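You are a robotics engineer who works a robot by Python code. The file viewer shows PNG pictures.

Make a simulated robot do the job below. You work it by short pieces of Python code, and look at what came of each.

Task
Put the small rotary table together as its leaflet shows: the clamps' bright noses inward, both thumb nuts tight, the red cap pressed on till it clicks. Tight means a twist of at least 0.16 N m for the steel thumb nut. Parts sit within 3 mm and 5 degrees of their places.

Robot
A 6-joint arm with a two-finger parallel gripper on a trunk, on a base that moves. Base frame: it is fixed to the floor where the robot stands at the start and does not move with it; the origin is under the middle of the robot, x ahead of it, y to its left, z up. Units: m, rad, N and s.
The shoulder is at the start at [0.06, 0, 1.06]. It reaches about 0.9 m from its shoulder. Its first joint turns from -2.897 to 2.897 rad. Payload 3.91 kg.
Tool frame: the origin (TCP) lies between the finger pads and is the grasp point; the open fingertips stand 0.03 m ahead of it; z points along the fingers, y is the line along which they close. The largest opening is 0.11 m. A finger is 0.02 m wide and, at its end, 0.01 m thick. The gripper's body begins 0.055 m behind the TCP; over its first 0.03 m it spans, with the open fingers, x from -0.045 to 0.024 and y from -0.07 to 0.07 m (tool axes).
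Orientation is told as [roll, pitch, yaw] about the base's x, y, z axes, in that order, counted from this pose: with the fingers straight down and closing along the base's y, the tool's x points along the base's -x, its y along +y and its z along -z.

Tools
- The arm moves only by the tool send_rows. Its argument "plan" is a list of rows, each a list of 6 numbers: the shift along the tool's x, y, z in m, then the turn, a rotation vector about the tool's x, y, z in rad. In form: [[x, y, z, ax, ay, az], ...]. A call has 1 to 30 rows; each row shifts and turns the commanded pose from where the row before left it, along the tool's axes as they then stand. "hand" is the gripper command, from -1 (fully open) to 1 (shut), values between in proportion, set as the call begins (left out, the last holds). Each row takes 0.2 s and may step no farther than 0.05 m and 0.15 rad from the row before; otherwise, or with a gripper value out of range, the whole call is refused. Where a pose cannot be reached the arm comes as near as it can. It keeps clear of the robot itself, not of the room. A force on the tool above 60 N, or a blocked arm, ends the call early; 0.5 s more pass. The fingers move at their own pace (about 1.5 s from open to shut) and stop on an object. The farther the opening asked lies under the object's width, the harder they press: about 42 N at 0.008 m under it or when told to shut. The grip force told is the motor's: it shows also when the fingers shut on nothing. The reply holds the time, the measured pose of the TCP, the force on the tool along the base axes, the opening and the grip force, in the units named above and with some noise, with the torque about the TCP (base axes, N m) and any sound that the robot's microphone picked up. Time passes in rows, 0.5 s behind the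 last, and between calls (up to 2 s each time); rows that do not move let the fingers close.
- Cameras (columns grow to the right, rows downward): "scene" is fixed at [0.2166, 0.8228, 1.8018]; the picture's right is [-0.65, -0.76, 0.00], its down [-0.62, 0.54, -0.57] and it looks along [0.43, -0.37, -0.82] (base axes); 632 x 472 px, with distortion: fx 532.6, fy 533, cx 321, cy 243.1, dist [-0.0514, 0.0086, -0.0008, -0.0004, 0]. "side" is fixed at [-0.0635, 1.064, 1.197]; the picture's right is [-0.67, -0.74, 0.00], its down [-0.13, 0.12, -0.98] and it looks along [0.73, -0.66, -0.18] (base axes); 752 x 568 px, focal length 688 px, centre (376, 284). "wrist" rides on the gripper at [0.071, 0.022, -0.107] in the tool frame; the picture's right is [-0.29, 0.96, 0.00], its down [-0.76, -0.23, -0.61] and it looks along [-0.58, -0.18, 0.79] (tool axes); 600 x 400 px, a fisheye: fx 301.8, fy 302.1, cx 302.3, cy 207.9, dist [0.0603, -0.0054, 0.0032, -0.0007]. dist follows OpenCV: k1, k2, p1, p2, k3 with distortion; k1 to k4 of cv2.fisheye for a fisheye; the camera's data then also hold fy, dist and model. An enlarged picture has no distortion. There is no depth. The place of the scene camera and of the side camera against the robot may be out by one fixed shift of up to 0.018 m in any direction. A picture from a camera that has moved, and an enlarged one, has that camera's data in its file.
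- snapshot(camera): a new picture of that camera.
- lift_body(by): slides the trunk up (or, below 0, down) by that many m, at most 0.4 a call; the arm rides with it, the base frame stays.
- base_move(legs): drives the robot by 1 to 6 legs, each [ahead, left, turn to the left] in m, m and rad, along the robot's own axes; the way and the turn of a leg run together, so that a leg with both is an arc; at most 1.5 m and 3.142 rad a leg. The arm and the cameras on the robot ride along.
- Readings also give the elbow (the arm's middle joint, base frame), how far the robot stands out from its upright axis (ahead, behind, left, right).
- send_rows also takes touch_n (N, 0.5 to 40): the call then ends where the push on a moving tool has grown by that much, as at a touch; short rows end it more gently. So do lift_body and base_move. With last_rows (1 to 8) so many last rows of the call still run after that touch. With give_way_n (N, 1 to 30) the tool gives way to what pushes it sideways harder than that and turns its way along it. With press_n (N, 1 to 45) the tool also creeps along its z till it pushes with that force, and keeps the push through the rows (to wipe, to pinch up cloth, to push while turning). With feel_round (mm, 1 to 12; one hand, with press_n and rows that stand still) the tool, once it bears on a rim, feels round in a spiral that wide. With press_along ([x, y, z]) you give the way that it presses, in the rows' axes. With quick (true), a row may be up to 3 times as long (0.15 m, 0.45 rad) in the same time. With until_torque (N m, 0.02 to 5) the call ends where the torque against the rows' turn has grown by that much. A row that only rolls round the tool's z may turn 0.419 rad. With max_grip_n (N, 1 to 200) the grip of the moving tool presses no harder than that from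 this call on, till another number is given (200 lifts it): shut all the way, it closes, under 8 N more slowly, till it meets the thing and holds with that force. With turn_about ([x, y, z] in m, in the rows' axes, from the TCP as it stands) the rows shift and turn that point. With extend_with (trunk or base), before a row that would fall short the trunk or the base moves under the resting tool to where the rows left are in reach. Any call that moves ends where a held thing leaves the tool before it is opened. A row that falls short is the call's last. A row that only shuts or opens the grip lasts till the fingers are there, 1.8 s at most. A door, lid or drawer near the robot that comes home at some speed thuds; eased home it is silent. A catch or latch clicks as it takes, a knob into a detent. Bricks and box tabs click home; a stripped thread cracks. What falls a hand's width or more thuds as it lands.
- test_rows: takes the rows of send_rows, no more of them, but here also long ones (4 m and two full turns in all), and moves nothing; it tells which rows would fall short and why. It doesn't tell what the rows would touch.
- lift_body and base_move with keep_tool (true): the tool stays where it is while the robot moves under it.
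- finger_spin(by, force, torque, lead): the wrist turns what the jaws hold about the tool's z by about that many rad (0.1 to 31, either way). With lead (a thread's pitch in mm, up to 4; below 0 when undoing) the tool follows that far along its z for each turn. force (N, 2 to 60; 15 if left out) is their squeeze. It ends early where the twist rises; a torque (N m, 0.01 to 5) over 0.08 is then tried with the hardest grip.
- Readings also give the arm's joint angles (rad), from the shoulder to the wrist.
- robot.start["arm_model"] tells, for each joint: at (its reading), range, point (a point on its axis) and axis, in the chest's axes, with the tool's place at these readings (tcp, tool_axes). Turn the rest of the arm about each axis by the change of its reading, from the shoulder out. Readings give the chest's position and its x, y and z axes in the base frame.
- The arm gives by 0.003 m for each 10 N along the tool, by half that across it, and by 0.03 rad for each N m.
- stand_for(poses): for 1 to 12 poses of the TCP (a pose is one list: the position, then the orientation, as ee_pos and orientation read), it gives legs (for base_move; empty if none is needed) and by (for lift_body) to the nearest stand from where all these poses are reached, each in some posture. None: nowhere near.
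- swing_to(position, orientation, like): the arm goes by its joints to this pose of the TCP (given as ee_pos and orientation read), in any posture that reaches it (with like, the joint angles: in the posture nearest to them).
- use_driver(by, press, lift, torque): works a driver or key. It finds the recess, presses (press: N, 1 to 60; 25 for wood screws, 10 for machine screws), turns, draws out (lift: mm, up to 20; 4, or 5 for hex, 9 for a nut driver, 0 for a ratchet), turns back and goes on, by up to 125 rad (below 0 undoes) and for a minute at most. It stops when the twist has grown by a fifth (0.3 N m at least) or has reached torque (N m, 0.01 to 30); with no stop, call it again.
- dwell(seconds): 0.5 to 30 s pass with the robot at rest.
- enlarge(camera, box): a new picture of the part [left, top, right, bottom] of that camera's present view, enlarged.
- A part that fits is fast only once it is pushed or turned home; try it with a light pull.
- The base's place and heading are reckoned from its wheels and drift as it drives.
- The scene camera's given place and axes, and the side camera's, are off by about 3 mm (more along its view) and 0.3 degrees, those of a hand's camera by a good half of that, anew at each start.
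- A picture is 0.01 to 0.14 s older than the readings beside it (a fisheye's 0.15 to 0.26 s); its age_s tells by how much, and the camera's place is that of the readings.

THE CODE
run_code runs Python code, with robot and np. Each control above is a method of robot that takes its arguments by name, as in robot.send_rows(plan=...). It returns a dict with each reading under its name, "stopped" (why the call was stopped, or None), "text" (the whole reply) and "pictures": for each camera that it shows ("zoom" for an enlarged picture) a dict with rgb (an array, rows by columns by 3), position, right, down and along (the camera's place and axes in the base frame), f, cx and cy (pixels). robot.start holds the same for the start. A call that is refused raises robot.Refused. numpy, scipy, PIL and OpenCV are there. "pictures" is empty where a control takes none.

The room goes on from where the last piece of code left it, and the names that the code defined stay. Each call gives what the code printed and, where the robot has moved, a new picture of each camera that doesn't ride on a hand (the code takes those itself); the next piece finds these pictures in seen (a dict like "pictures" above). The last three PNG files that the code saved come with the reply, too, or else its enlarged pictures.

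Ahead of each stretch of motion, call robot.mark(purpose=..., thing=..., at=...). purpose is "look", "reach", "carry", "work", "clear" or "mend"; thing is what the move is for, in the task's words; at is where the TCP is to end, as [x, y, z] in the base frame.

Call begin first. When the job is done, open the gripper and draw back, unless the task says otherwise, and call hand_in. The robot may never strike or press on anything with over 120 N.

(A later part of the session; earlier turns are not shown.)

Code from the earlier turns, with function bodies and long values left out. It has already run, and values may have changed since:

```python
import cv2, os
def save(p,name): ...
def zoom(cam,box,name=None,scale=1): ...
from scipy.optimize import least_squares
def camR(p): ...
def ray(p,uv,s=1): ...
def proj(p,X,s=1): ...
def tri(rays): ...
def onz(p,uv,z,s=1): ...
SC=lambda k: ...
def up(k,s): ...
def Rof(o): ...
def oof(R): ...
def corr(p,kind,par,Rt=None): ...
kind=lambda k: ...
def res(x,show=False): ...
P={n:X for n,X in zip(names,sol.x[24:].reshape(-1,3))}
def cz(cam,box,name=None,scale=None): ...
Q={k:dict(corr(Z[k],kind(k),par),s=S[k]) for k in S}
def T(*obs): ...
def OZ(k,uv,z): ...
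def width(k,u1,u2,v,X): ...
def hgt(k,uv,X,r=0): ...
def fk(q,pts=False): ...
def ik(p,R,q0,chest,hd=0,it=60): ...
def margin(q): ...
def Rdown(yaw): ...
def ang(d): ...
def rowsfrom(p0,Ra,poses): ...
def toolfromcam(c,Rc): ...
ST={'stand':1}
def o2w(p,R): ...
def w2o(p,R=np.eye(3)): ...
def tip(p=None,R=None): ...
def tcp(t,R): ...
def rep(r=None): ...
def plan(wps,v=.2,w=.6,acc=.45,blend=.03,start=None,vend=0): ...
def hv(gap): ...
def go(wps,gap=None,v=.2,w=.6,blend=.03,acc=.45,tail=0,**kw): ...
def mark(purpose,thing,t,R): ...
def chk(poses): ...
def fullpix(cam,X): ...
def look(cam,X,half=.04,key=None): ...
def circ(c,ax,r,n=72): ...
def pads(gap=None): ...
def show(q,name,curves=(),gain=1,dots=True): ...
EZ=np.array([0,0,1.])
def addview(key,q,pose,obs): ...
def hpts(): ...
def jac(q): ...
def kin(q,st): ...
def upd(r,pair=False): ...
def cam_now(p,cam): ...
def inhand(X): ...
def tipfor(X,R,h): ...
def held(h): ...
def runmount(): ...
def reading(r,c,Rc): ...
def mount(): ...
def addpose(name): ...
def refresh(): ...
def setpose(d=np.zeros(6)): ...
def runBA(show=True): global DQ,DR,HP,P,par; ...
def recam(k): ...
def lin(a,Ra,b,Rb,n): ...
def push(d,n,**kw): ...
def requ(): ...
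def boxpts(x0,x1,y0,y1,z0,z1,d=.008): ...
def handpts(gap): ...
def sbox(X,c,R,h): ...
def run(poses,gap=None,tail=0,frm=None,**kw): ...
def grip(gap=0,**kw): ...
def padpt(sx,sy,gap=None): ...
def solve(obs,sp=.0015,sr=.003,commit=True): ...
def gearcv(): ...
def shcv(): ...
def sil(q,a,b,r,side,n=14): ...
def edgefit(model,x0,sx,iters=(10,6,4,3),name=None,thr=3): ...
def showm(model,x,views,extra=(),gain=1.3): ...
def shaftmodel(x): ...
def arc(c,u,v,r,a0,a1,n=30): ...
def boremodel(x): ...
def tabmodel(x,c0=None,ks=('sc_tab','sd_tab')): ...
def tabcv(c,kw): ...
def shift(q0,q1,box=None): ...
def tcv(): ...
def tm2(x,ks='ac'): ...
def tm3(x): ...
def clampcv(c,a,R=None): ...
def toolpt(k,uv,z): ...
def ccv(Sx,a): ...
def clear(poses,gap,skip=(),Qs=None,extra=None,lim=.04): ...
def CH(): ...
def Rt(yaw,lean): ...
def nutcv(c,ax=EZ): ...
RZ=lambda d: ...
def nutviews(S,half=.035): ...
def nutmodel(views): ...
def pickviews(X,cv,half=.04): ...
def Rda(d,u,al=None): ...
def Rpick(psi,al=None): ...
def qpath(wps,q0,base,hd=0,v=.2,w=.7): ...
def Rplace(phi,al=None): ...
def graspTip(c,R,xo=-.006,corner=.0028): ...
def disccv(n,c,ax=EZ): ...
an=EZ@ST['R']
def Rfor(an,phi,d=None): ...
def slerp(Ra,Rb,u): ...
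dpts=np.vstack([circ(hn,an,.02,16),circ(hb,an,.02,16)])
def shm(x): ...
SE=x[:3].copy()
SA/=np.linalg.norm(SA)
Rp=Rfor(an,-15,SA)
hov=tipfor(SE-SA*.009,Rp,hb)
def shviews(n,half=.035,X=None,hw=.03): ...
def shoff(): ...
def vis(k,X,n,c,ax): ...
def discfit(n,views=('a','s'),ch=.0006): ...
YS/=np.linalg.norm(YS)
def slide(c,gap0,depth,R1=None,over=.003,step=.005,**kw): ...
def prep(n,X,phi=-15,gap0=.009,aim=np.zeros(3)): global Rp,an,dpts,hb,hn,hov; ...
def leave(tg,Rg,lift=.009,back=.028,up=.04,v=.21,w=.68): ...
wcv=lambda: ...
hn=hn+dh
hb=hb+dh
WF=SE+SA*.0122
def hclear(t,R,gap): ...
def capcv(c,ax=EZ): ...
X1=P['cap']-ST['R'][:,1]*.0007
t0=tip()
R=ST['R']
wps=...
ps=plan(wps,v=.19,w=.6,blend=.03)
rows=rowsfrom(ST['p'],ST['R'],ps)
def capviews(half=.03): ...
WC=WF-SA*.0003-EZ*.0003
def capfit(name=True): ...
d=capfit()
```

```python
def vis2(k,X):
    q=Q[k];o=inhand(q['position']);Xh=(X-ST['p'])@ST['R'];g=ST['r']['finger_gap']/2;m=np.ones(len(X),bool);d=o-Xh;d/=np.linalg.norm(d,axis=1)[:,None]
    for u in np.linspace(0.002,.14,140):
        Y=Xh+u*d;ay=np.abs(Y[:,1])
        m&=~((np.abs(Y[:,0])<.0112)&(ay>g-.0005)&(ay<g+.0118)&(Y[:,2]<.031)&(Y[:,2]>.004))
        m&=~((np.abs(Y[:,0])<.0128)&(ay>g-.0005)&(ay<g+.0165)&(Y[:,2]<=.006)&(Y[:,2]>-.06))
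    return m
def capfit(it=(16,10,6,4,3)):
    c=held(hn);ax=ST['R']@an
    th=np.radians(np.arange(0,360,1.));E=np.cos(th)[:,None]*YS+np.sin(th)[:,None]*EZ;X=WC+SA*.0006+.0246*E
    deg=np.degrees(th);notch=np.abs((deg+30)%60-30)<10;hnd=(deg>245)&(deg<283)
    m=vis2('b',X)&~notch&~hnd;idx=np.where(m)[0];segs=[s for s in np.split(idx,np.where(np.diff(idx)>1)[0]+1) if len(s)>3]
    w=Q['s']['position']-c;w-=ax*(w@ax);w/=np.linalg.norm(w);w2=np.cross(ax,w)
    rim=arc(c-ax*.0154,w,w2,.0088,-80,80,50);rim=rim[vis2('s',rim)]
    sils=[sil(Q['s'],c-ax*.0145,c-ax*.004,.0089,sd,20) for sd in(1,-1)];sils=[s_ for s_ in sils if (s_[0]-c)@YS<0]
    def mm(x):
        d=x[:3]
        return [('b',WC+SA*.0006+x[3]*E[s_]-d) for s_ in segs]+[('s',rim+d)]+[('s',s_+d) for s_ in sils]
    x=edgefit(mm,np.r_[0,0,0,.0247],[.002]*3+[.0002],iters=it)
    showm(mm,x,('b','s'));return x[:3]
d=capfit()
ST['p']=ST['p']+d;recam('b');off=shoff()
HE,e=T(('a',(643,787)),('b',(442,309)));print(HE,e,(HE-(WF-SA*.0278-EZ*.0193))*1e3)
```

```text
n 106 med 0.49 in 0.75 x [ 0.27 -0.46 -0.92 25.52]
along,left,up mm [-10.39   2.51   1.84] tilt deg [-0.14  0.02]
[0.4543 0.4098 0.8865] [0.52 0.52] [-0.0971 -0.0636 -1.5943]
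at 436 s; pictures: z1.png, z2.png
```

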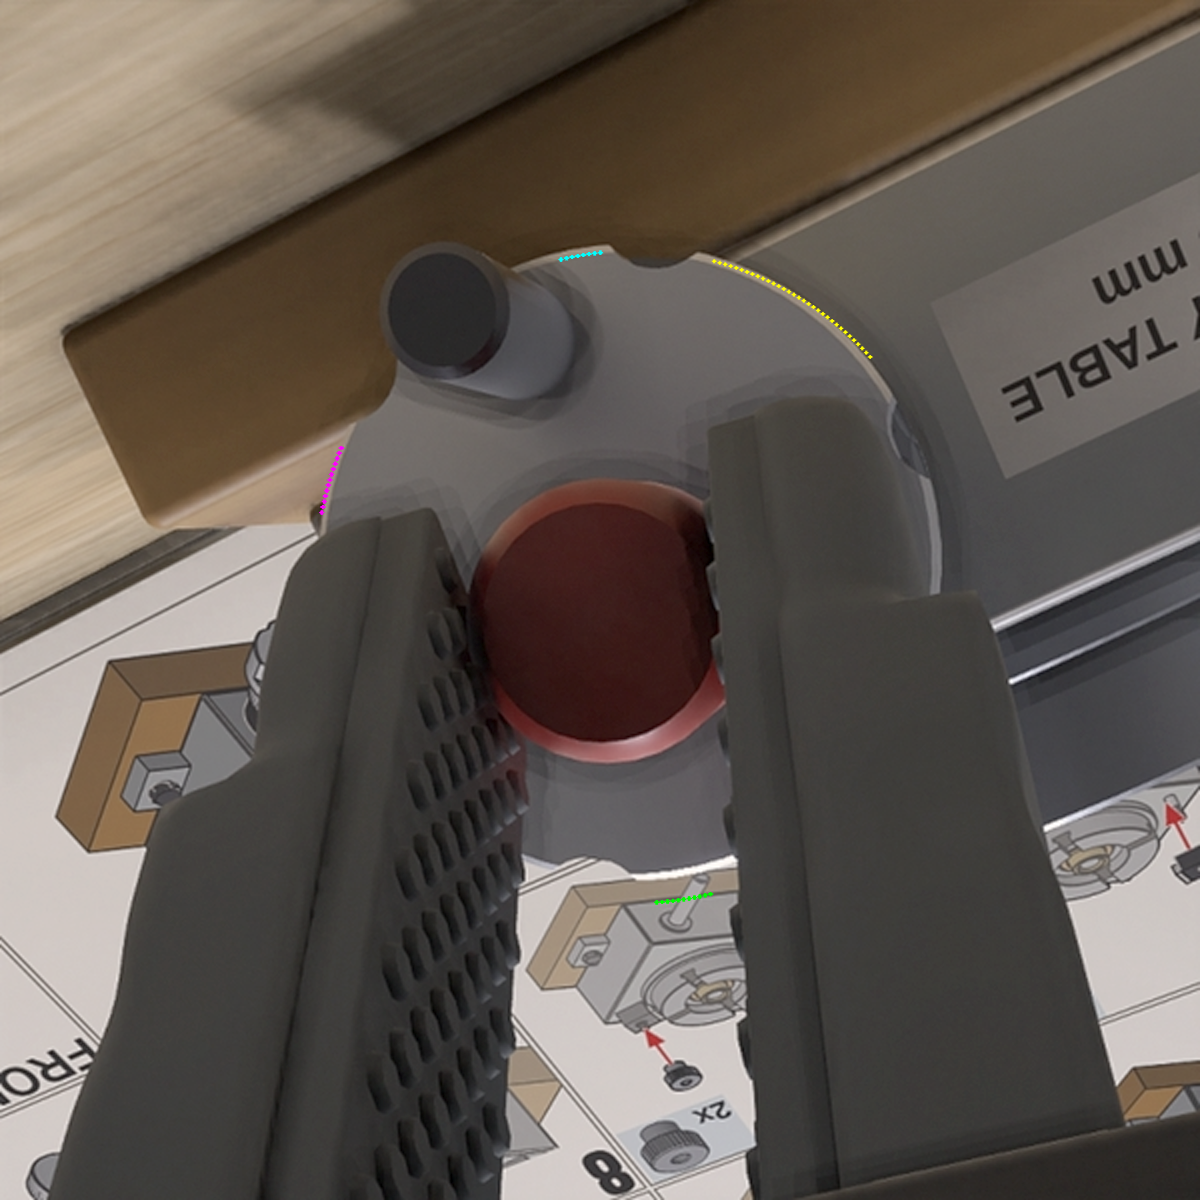

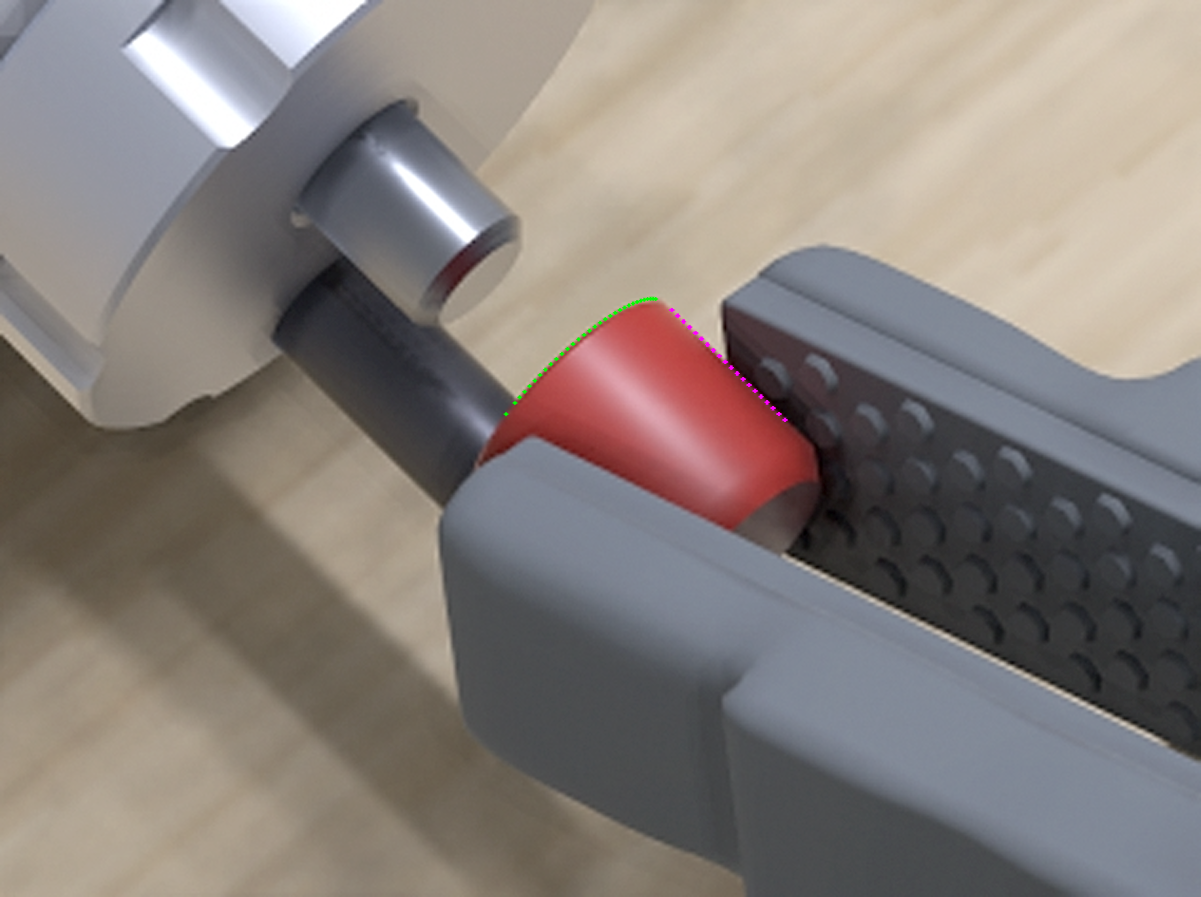

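```python
def wheelcentre(k,uvs):
    Y=[]
    for uv in uvs:
        o,dd=ray(Q[k],uv,Q[k]['s']);X=o+dd*((WC+SA*.0006-o)@SA)/(dd@SA)-SE;Y.append([X@YS,X[2]])
    Y=np.array(Y)*1e3;s=least_squares(lambda x:np.linalg.norm(Y-x[:2],axis=1)-x[2],[0,0,24.6]);print('centre left,up, r',s.x.round(2),s.fun.round(2));return s.x
x=wheelcentre('b',[(600,245),(560,251),(740,263),(800,293),(860,352),(941,560),(937,500),(680,880),(720,871),(535,861),(329,500),(345,455)])
o,dd=ray(Q['b'],(442,309),2);X=o+dd*((WF-SA*.0276-o)@SA)/(dd@SA)-SE;print('handle by wrist',X@YS*1e3,X[2]*1e3)
o,dd=ray(Q['a'],(643,787),1.6)
for al in(.0272,.0276,.028):
    X=o+dd*((WF-SA*al-o)@SA)/(dd@SA)-SE;print('handle by side',X@YS*1e3,X[2]*1e3)
shoff()
```

```text
centre left,up, r [ 0.41 -1.34 24.8 ] [ 0.15  0.23  0.13  0.14 -0.29 -0.24 -0.07  0.25  0.23 -0.21 -0.01 -0.3 ]
handle by wrist 0.06944681926575655 -21.405455789538674
handle by side -1.0005024608398667 -20.74426425708642
handle by side -0.5180644857958289 -20.518662972043856
handle by side -0.03562651075147061 -20.29306168700129
along,left,up mm [-10.39   2.51   1.84] tilt deg [-0.14  0.02]
at 436 s; pictures: none, as the robot has not moved
```

```python
import inspect
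print(ST['p'], ST['R'])
print(shoff())
```

```text
[0.4258 0.411  0.9213] [[-0.4524  0.0257  0.8914]
 [ 0.1642  0.9849  0.055 ]
 [-0.8766  0.1712 -0.4498]]
along,left,up mm [-10.39   2.51   1.84] tilt deg [-0.14  0.02]
[0.0001 0.0025 0.0018]
at 436 s; pictures: none, as the robot has not moved
```

```python
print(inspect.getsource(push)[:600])
capviews()
print(ST['r']['text'])
```

```text
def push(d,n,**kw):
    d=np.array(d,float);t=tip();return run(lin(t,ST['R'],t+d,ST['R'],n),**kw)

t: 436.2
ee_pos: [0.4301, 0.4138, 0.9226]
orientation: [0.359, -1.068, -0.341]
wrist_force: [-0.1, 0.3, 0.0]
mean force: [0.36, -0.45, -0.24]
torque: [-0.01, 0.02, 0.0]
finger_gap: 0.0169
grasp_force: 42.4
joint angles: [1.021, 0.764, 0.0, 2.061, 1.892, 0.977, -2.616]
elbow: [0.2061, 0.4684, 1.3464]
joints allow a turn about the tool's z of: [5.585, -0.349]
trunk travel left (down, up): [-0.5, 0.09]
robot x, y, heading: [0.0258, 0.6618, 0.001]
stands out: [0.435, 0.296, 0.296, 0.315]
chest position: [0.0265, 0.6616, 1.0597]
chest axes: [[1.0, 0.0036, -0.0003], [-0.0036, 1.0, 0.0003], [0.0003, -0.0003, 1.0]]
at 436 s; pictures: z1.png, z2.png, z3.png
```

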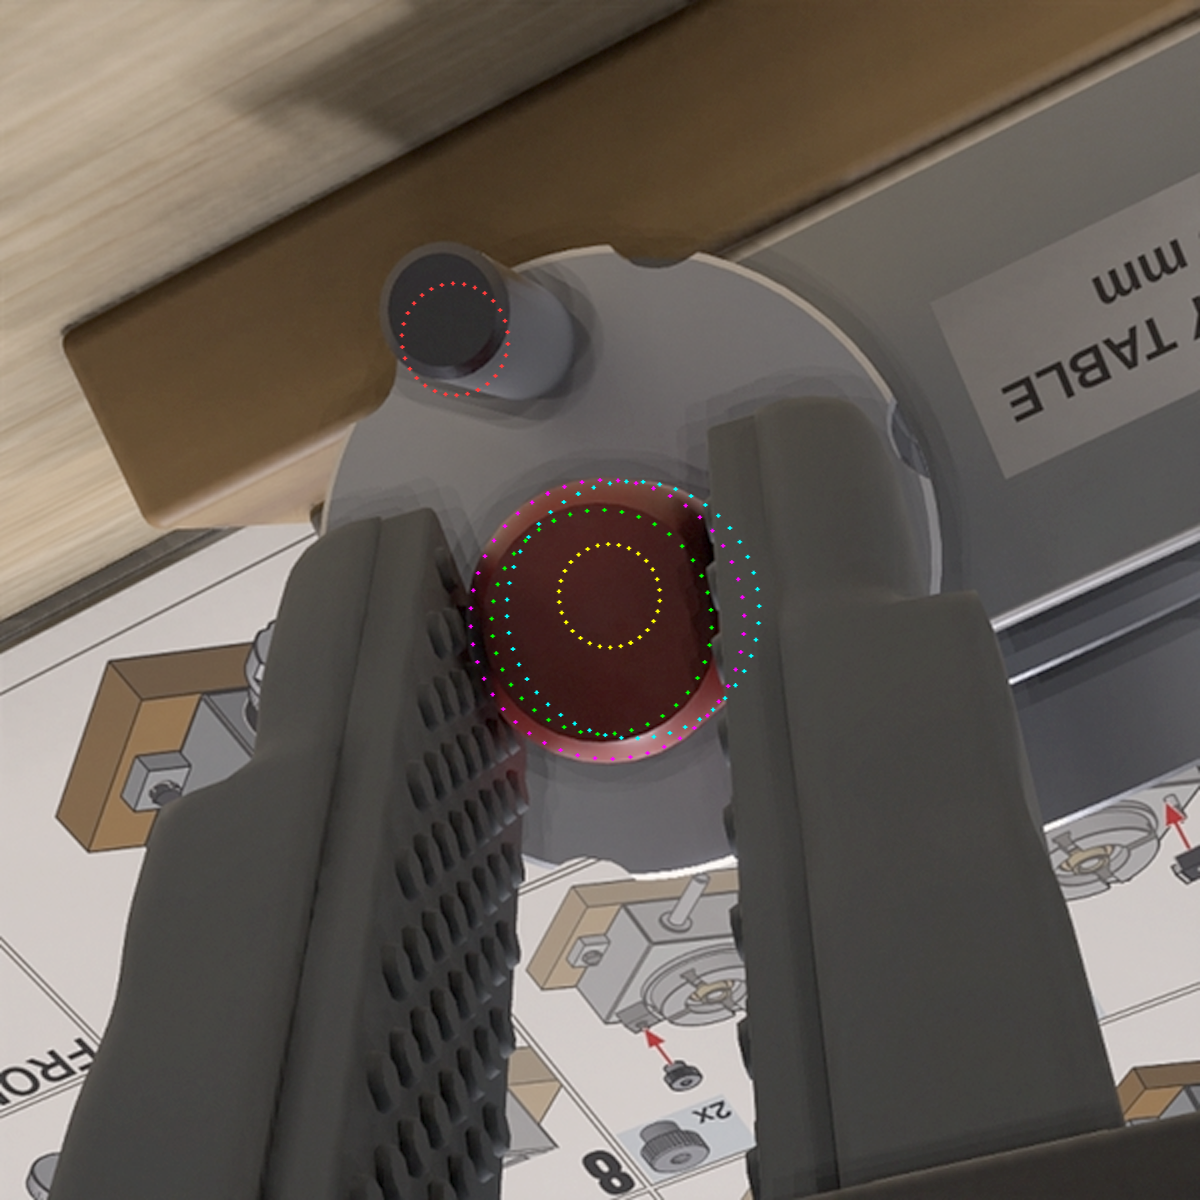

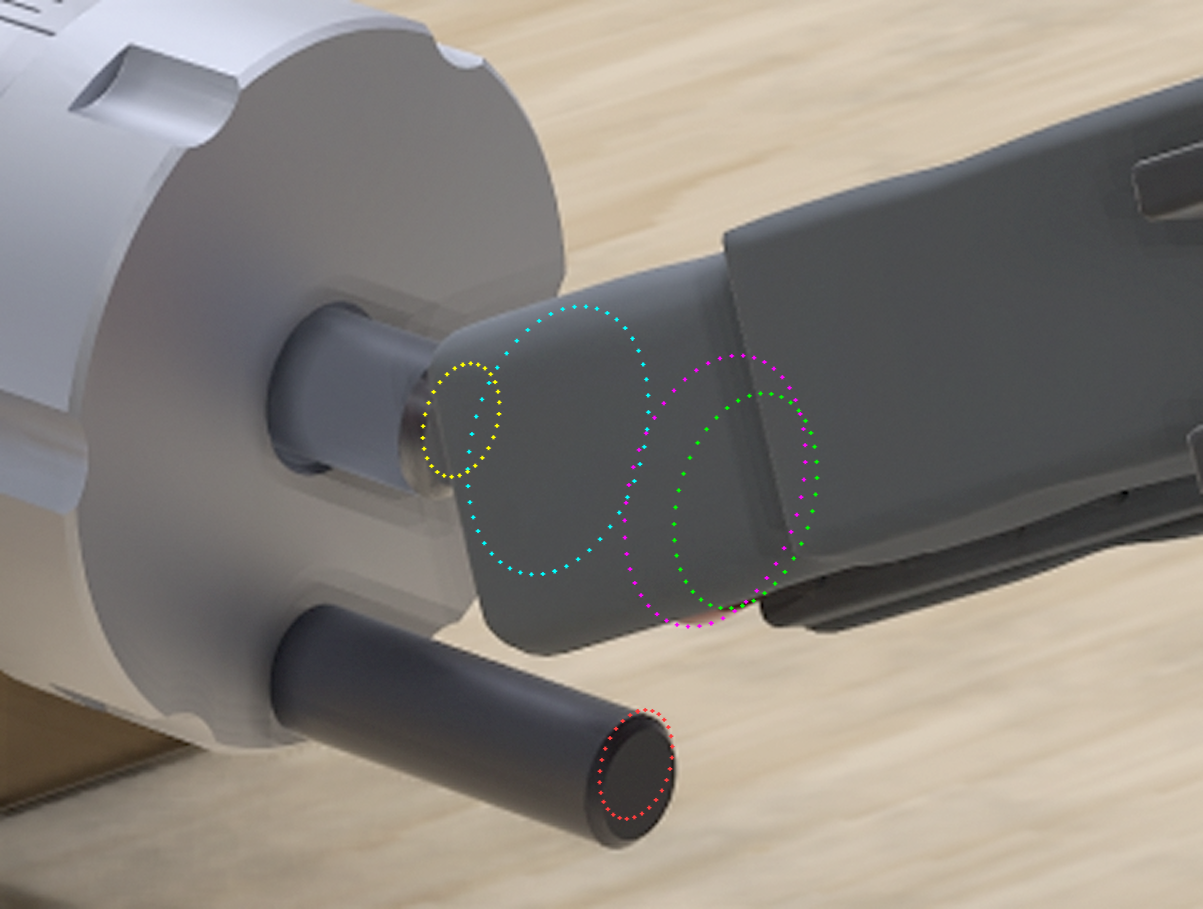

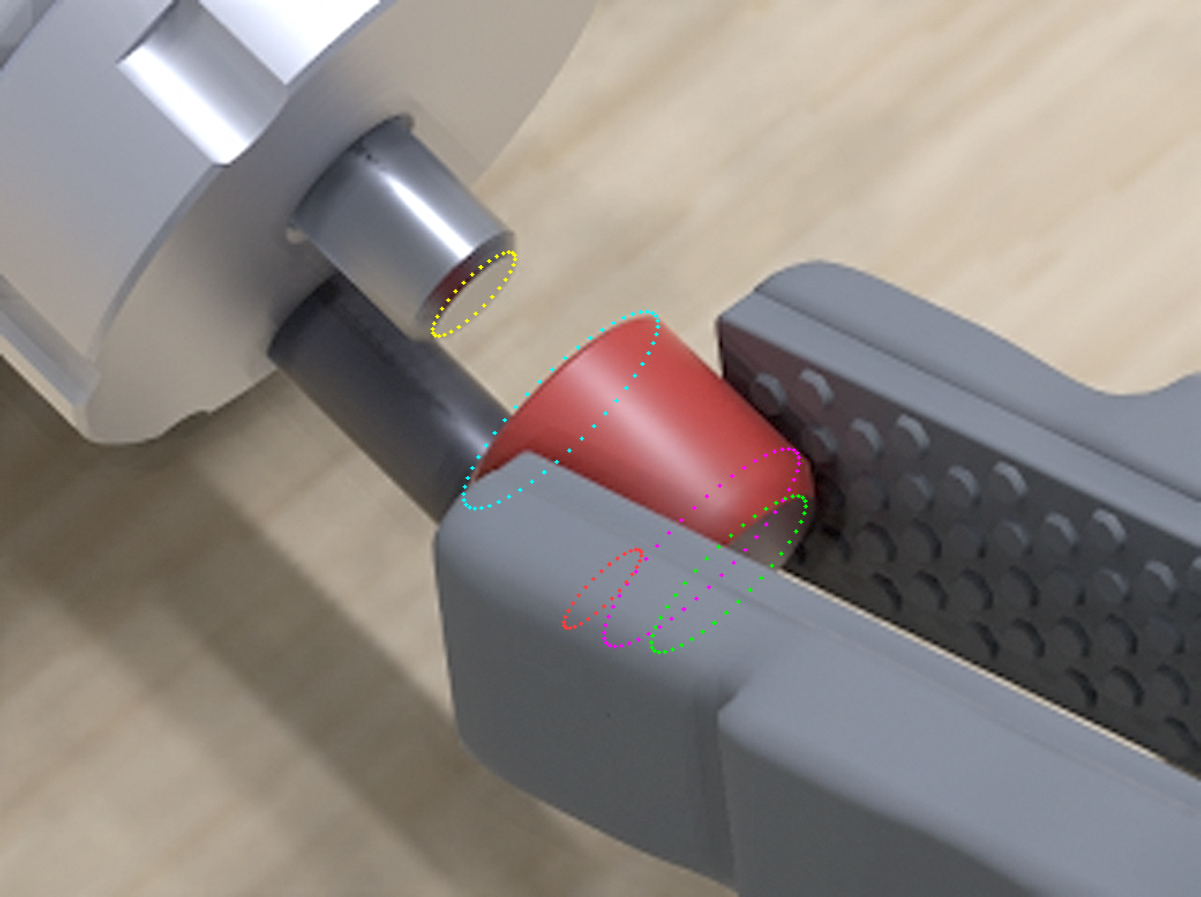

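```python
ST['p']=ST['p']+(-0.0002*YS+0.0009*EZ)
off=shoff()
d=-off*0.8+SA*0.0066
print(d*1e3, hclear(tip()+d,ST['R'],0.0169))
r=push(d,3,tail=3)
shoff()
capviews()
```

```text
along,left,up mm [-10.39   2.31   2.74] tilt deg [-0.14  0.02]
[ 6.5534 -1.9954 -2.1898] (np.float64(5.90780256360877), np.float64(18.55871981722221))
miss mm [-2.1 -0.1 -2.1] deg [-0.04  0.1  -0.14]
tip [0.4578 0.4103 0.9051] (ee [0.4574 0.4103 0.9051] ) rpy [ 20.79 -61.2  -19.95] F [-0.5, -0.5, -0.3] M [0.02, 0.02, 0.01] gap 0.0169 grip 42.3 stop None
  >> mean force: [0.34, 0.04, -0.23]
  >> joints allow a turn about the tool's z of: [5.585, -0.349]
along,left,up mm [-5.13  0.35 -0.85] tilt deg [-0.19 -0.02]
at 438 s; pictures: scene, side, z1.png, z2.png, z3.png
```

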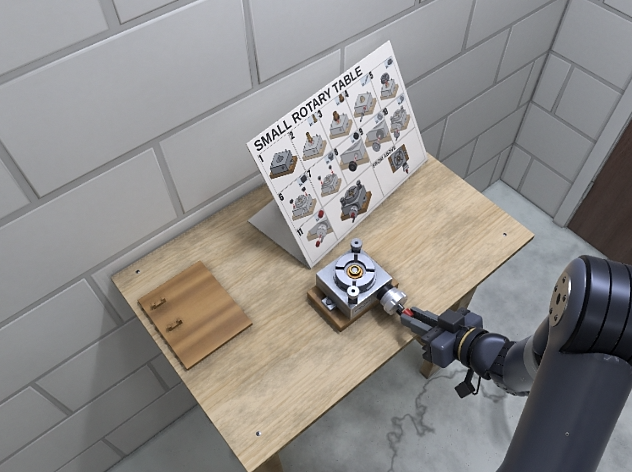

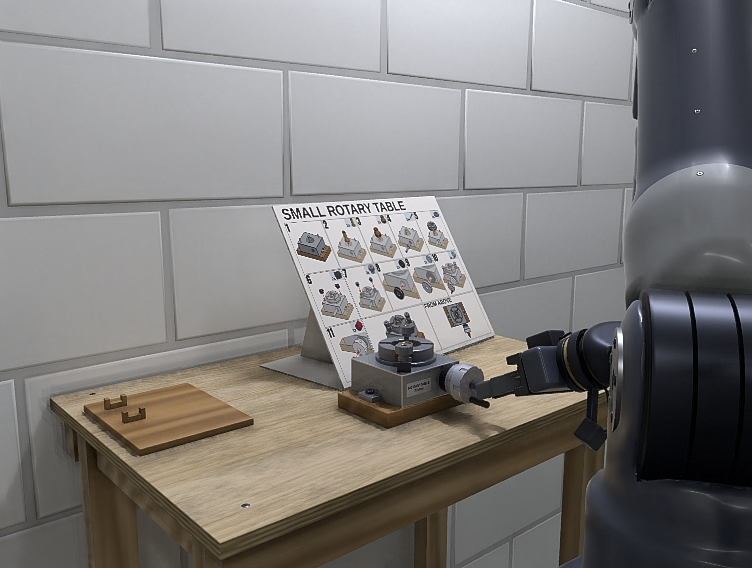

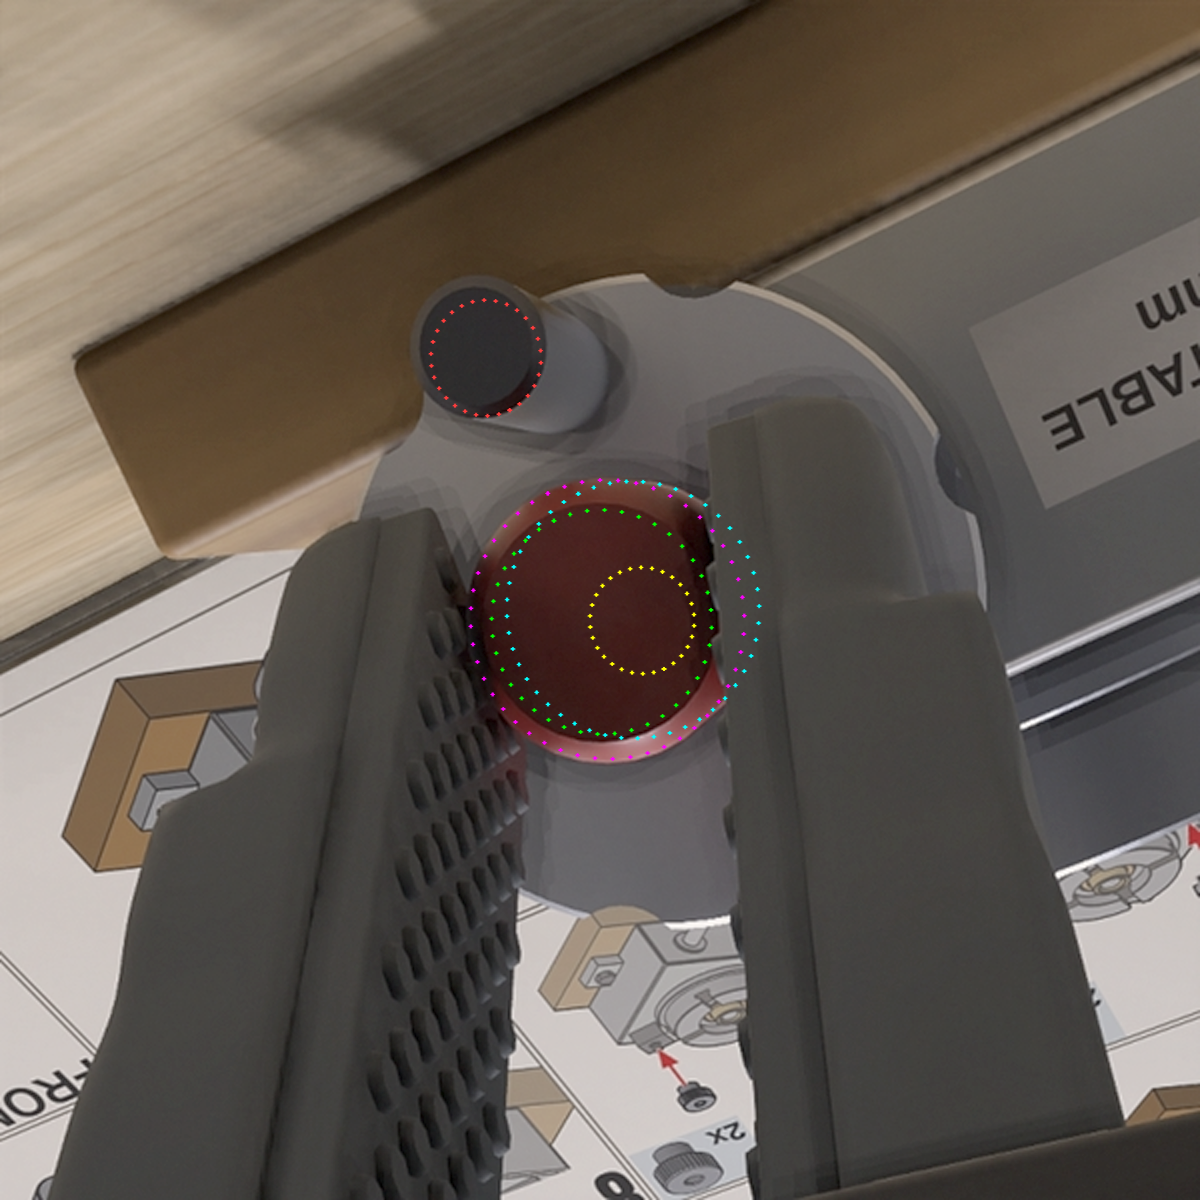

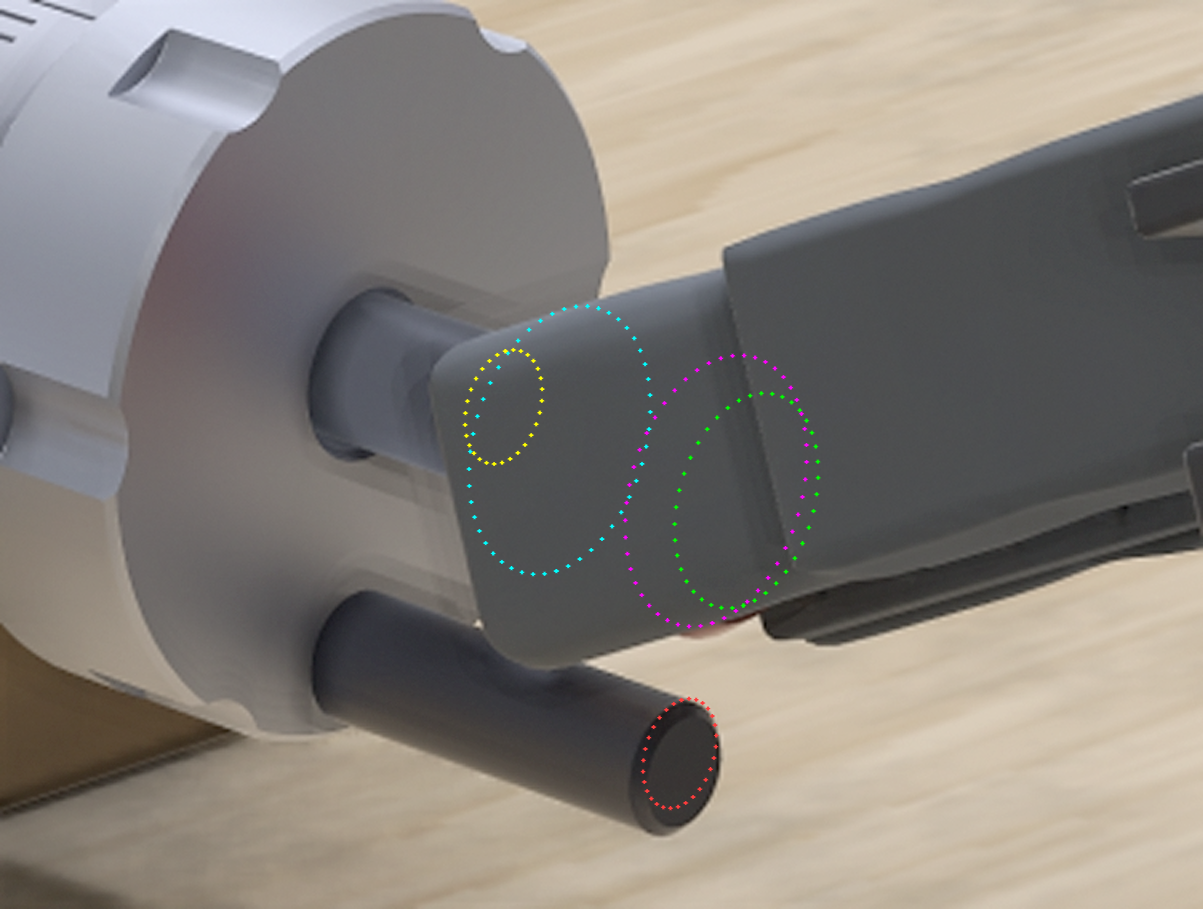

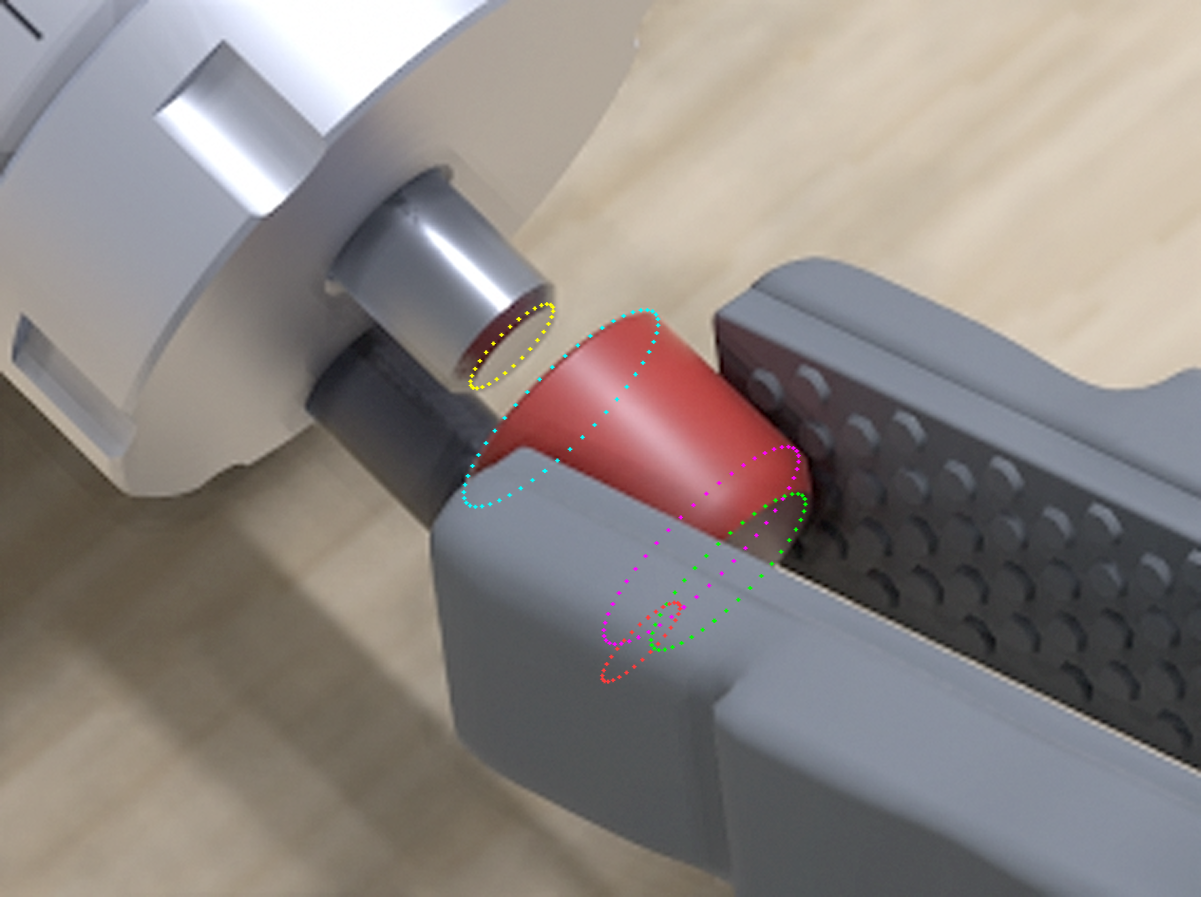

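```python
wheelcentre('b',[(560,290),(600,278),(640,274),(760,288),(820,318),(880,366),(930,425),(983,540),(987,590),(370,490),(383,462),(560,907),(690,926),(730,926)])
b=Q['b']
cv=[circ(WC+SA*.0006,SA,.0247,120)]
show(b,'z1.png',cv,gain=1.4)
print(WC-SE)
```

```text
centre left,up, r [ 0.02 -0.1  24.81] [ 0.33  0.38  0.24  0.16 -0.13 -0.38 -0.35  0.11 -0.02 -0.26 -0.35 -0.09 -0.04  0.39]
[ 0.0119 -0.0003 -0.0003]
at 438 s; pictures: z1.png
```

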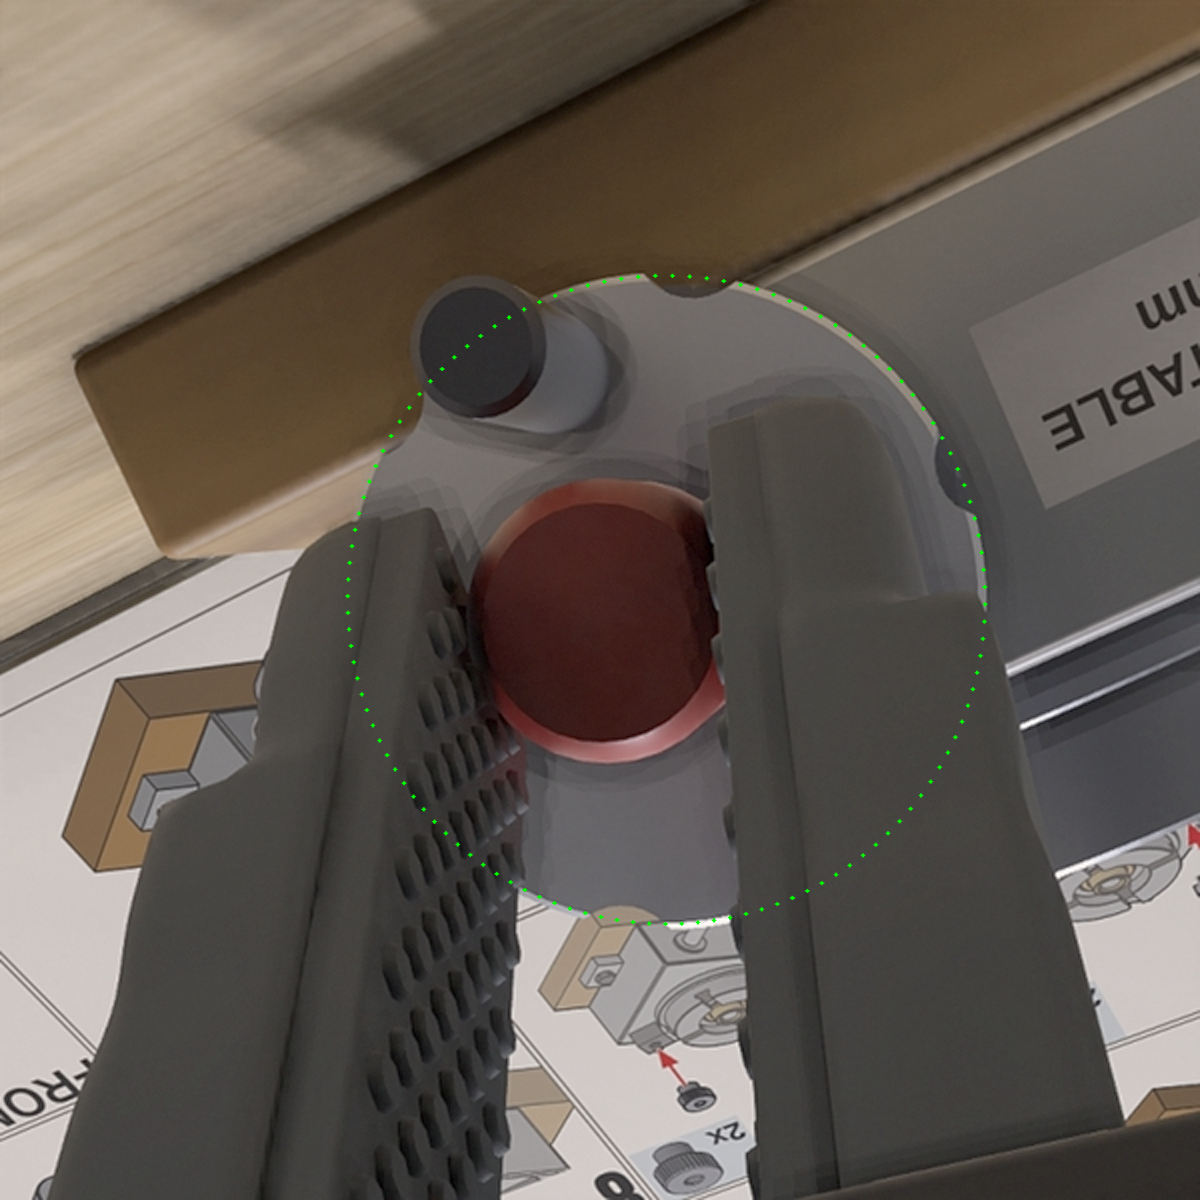

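```python
tH=tipfor(WF,ST['R'],hb)
mark('work','red cap',tH,ST['R'])
c=-0.0003*YS+0.0009*EZ
r=slide(c,0.0051,0.0122,give_way_n=3,touch_n=11)
shoff()
capviews()
```

```text
miss mm [-5.  -0.  -0.6] deg [-0.09  0.16  0.02]
tip [0.4731 0.4095 0.9054] (ee [0.4727 0.409  0.9053] ) rpy [ 20.69 -61.16 -19.85] F [-0.8, -0.3, 0.3] M [0.0, -0.03, 0.02] gap 0.0169 grip 42.2 stop stopped in row 8: the force on the tool changed by as much as was asked; the commanded pose now lies on the row's line, as far along as the tool got
  >> joints allow a turn about the tool's z of: [5.585, -0.349]
  >> heard: snap
  >> stopped in row 8: the force on the tool changed by as much as was asked; the commanded pose now lies on the row's line, as far along as the tool got
along,left,up mm [10.2  -0.1  -0.63] tilt deg [-0.18 -0.07]
at 440 s; pictures: scene, side, z1.png, z2.png, z3.png
```

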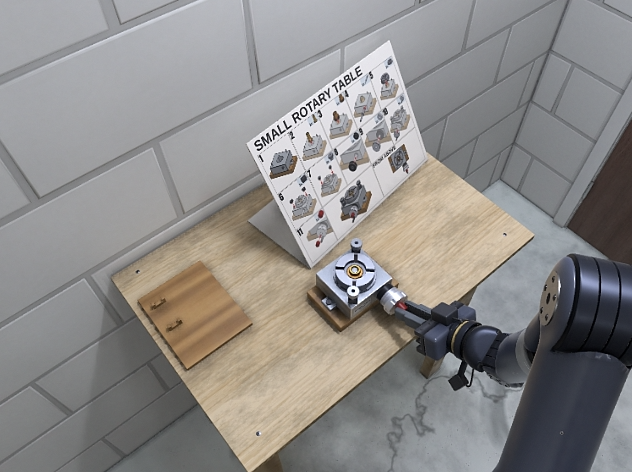

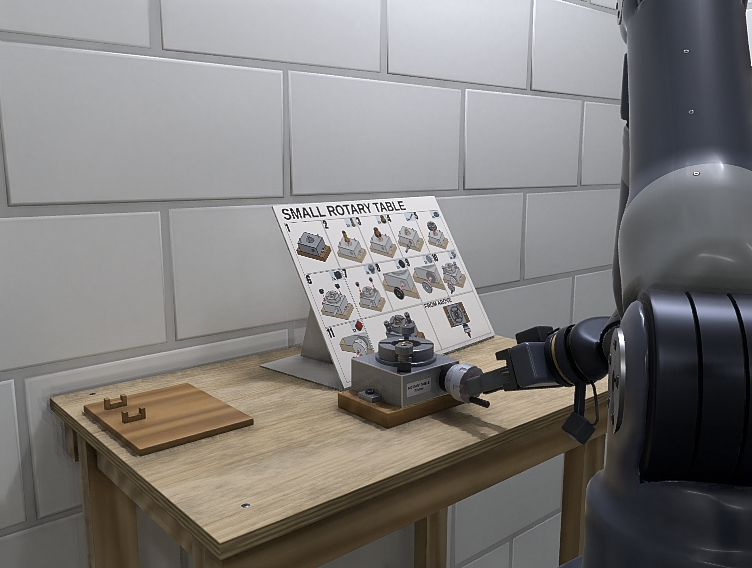

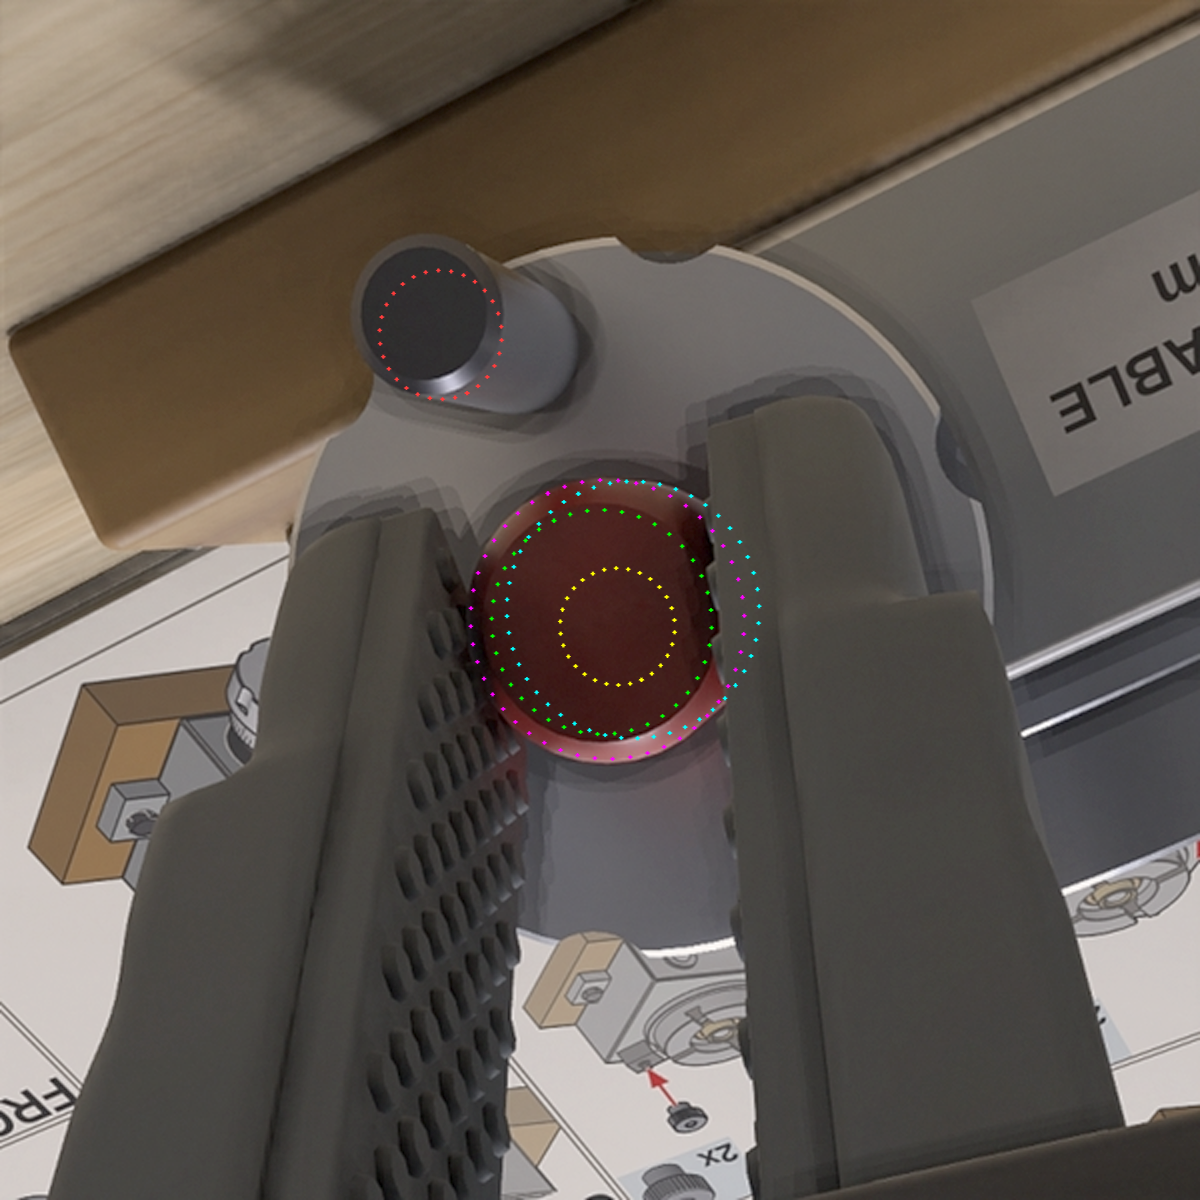

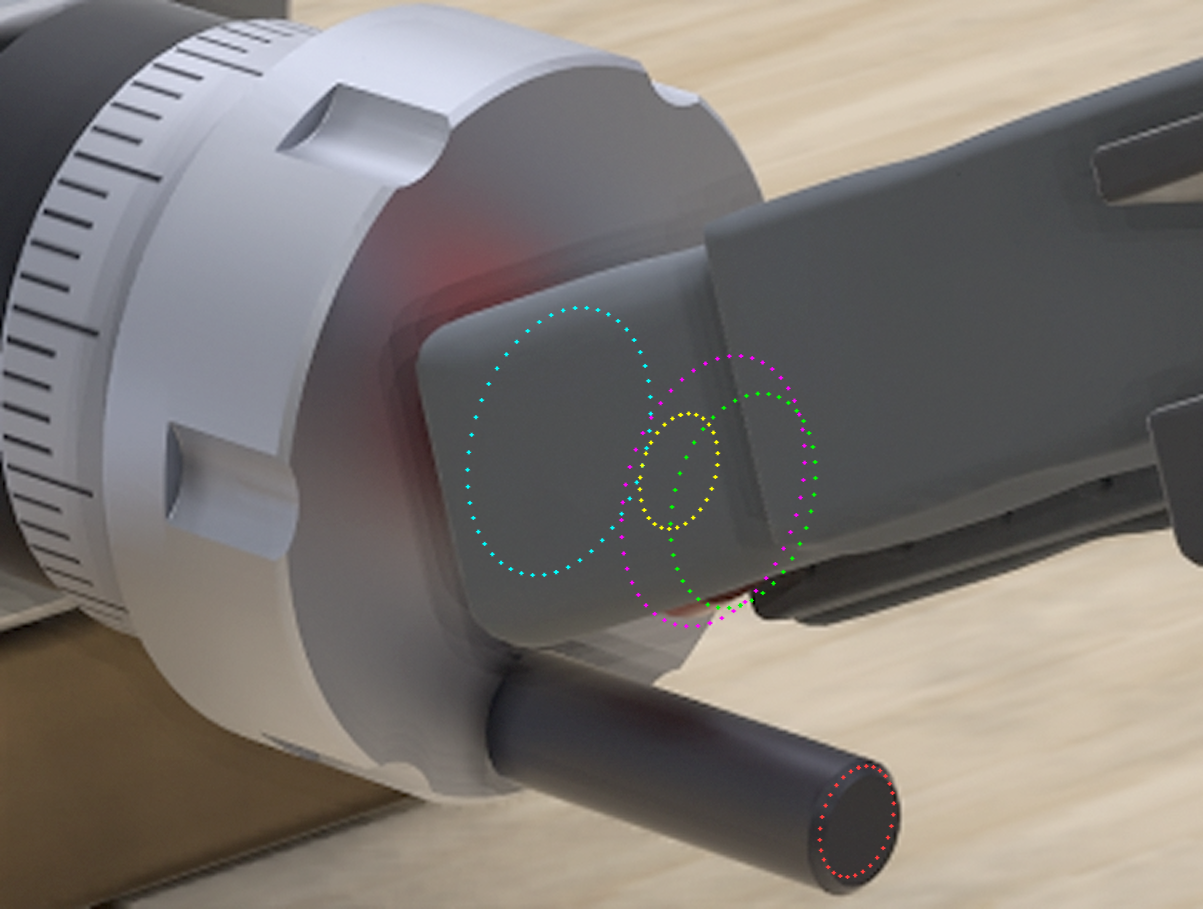

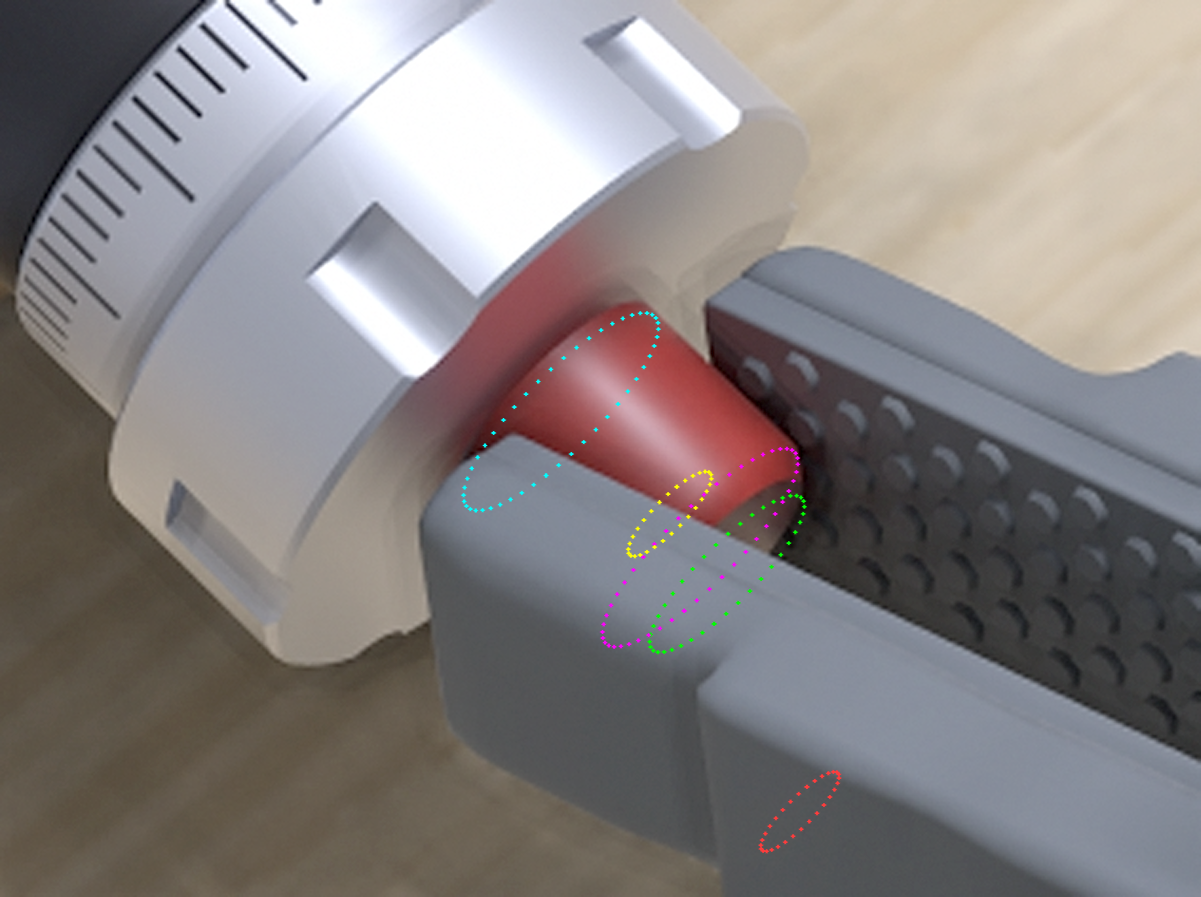

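```python
Xc=SE+SA*0.032
s0=look('scene',Xc,.045,'s0');a0=look('side',Xc,.045,'a0')
show(s0,'z1.png',gain=1.3)
mark('work','red cap',tip()-SA*.002,ST['R'])
r=push(-SA*0.0025,3,tail=2,touch_n=4)
shoff()
s1=look('scene',Xc,.045,'s1');a1=look('side',Xc,.045,'a1')
show(s1,'z2.png',gain=1.3)
d=np.abs(s1['rgb'].astype(int)-s0['rgb'].astype(int)).max(2)
save(cv2.resize(np.clip(d*4,0,255).astype(np.uint8),None,fx=1.9,fy=1.9)[...,None].repeat(3,2),'z3.png')
```

```text
miss mm [ 2.  -0.4 -0.1] deg [-0.01 -0.06  0.07]
tip [0.4719 0.4094 0.9053] (ee [0.4733 0.4095 0.9053] ) rpy [ 20.7  -61.18 -19.83] F [1.2, 1.3, 1.0] M [0.02, -0.13, 0.08] gap 0.0169 grip 41.9 stop None
  >> mean force: [1.71, 0.69, 1.1]
  >> joints allow a turn about the tool's z of: [5.585, -0.349]
along,left,up mm [ 8.98 -0.29 -0.68] tilt deg [-0.16 -0.05]
at 441 s; pictures: scene, side, z1.png, z2.png, z3.png
```

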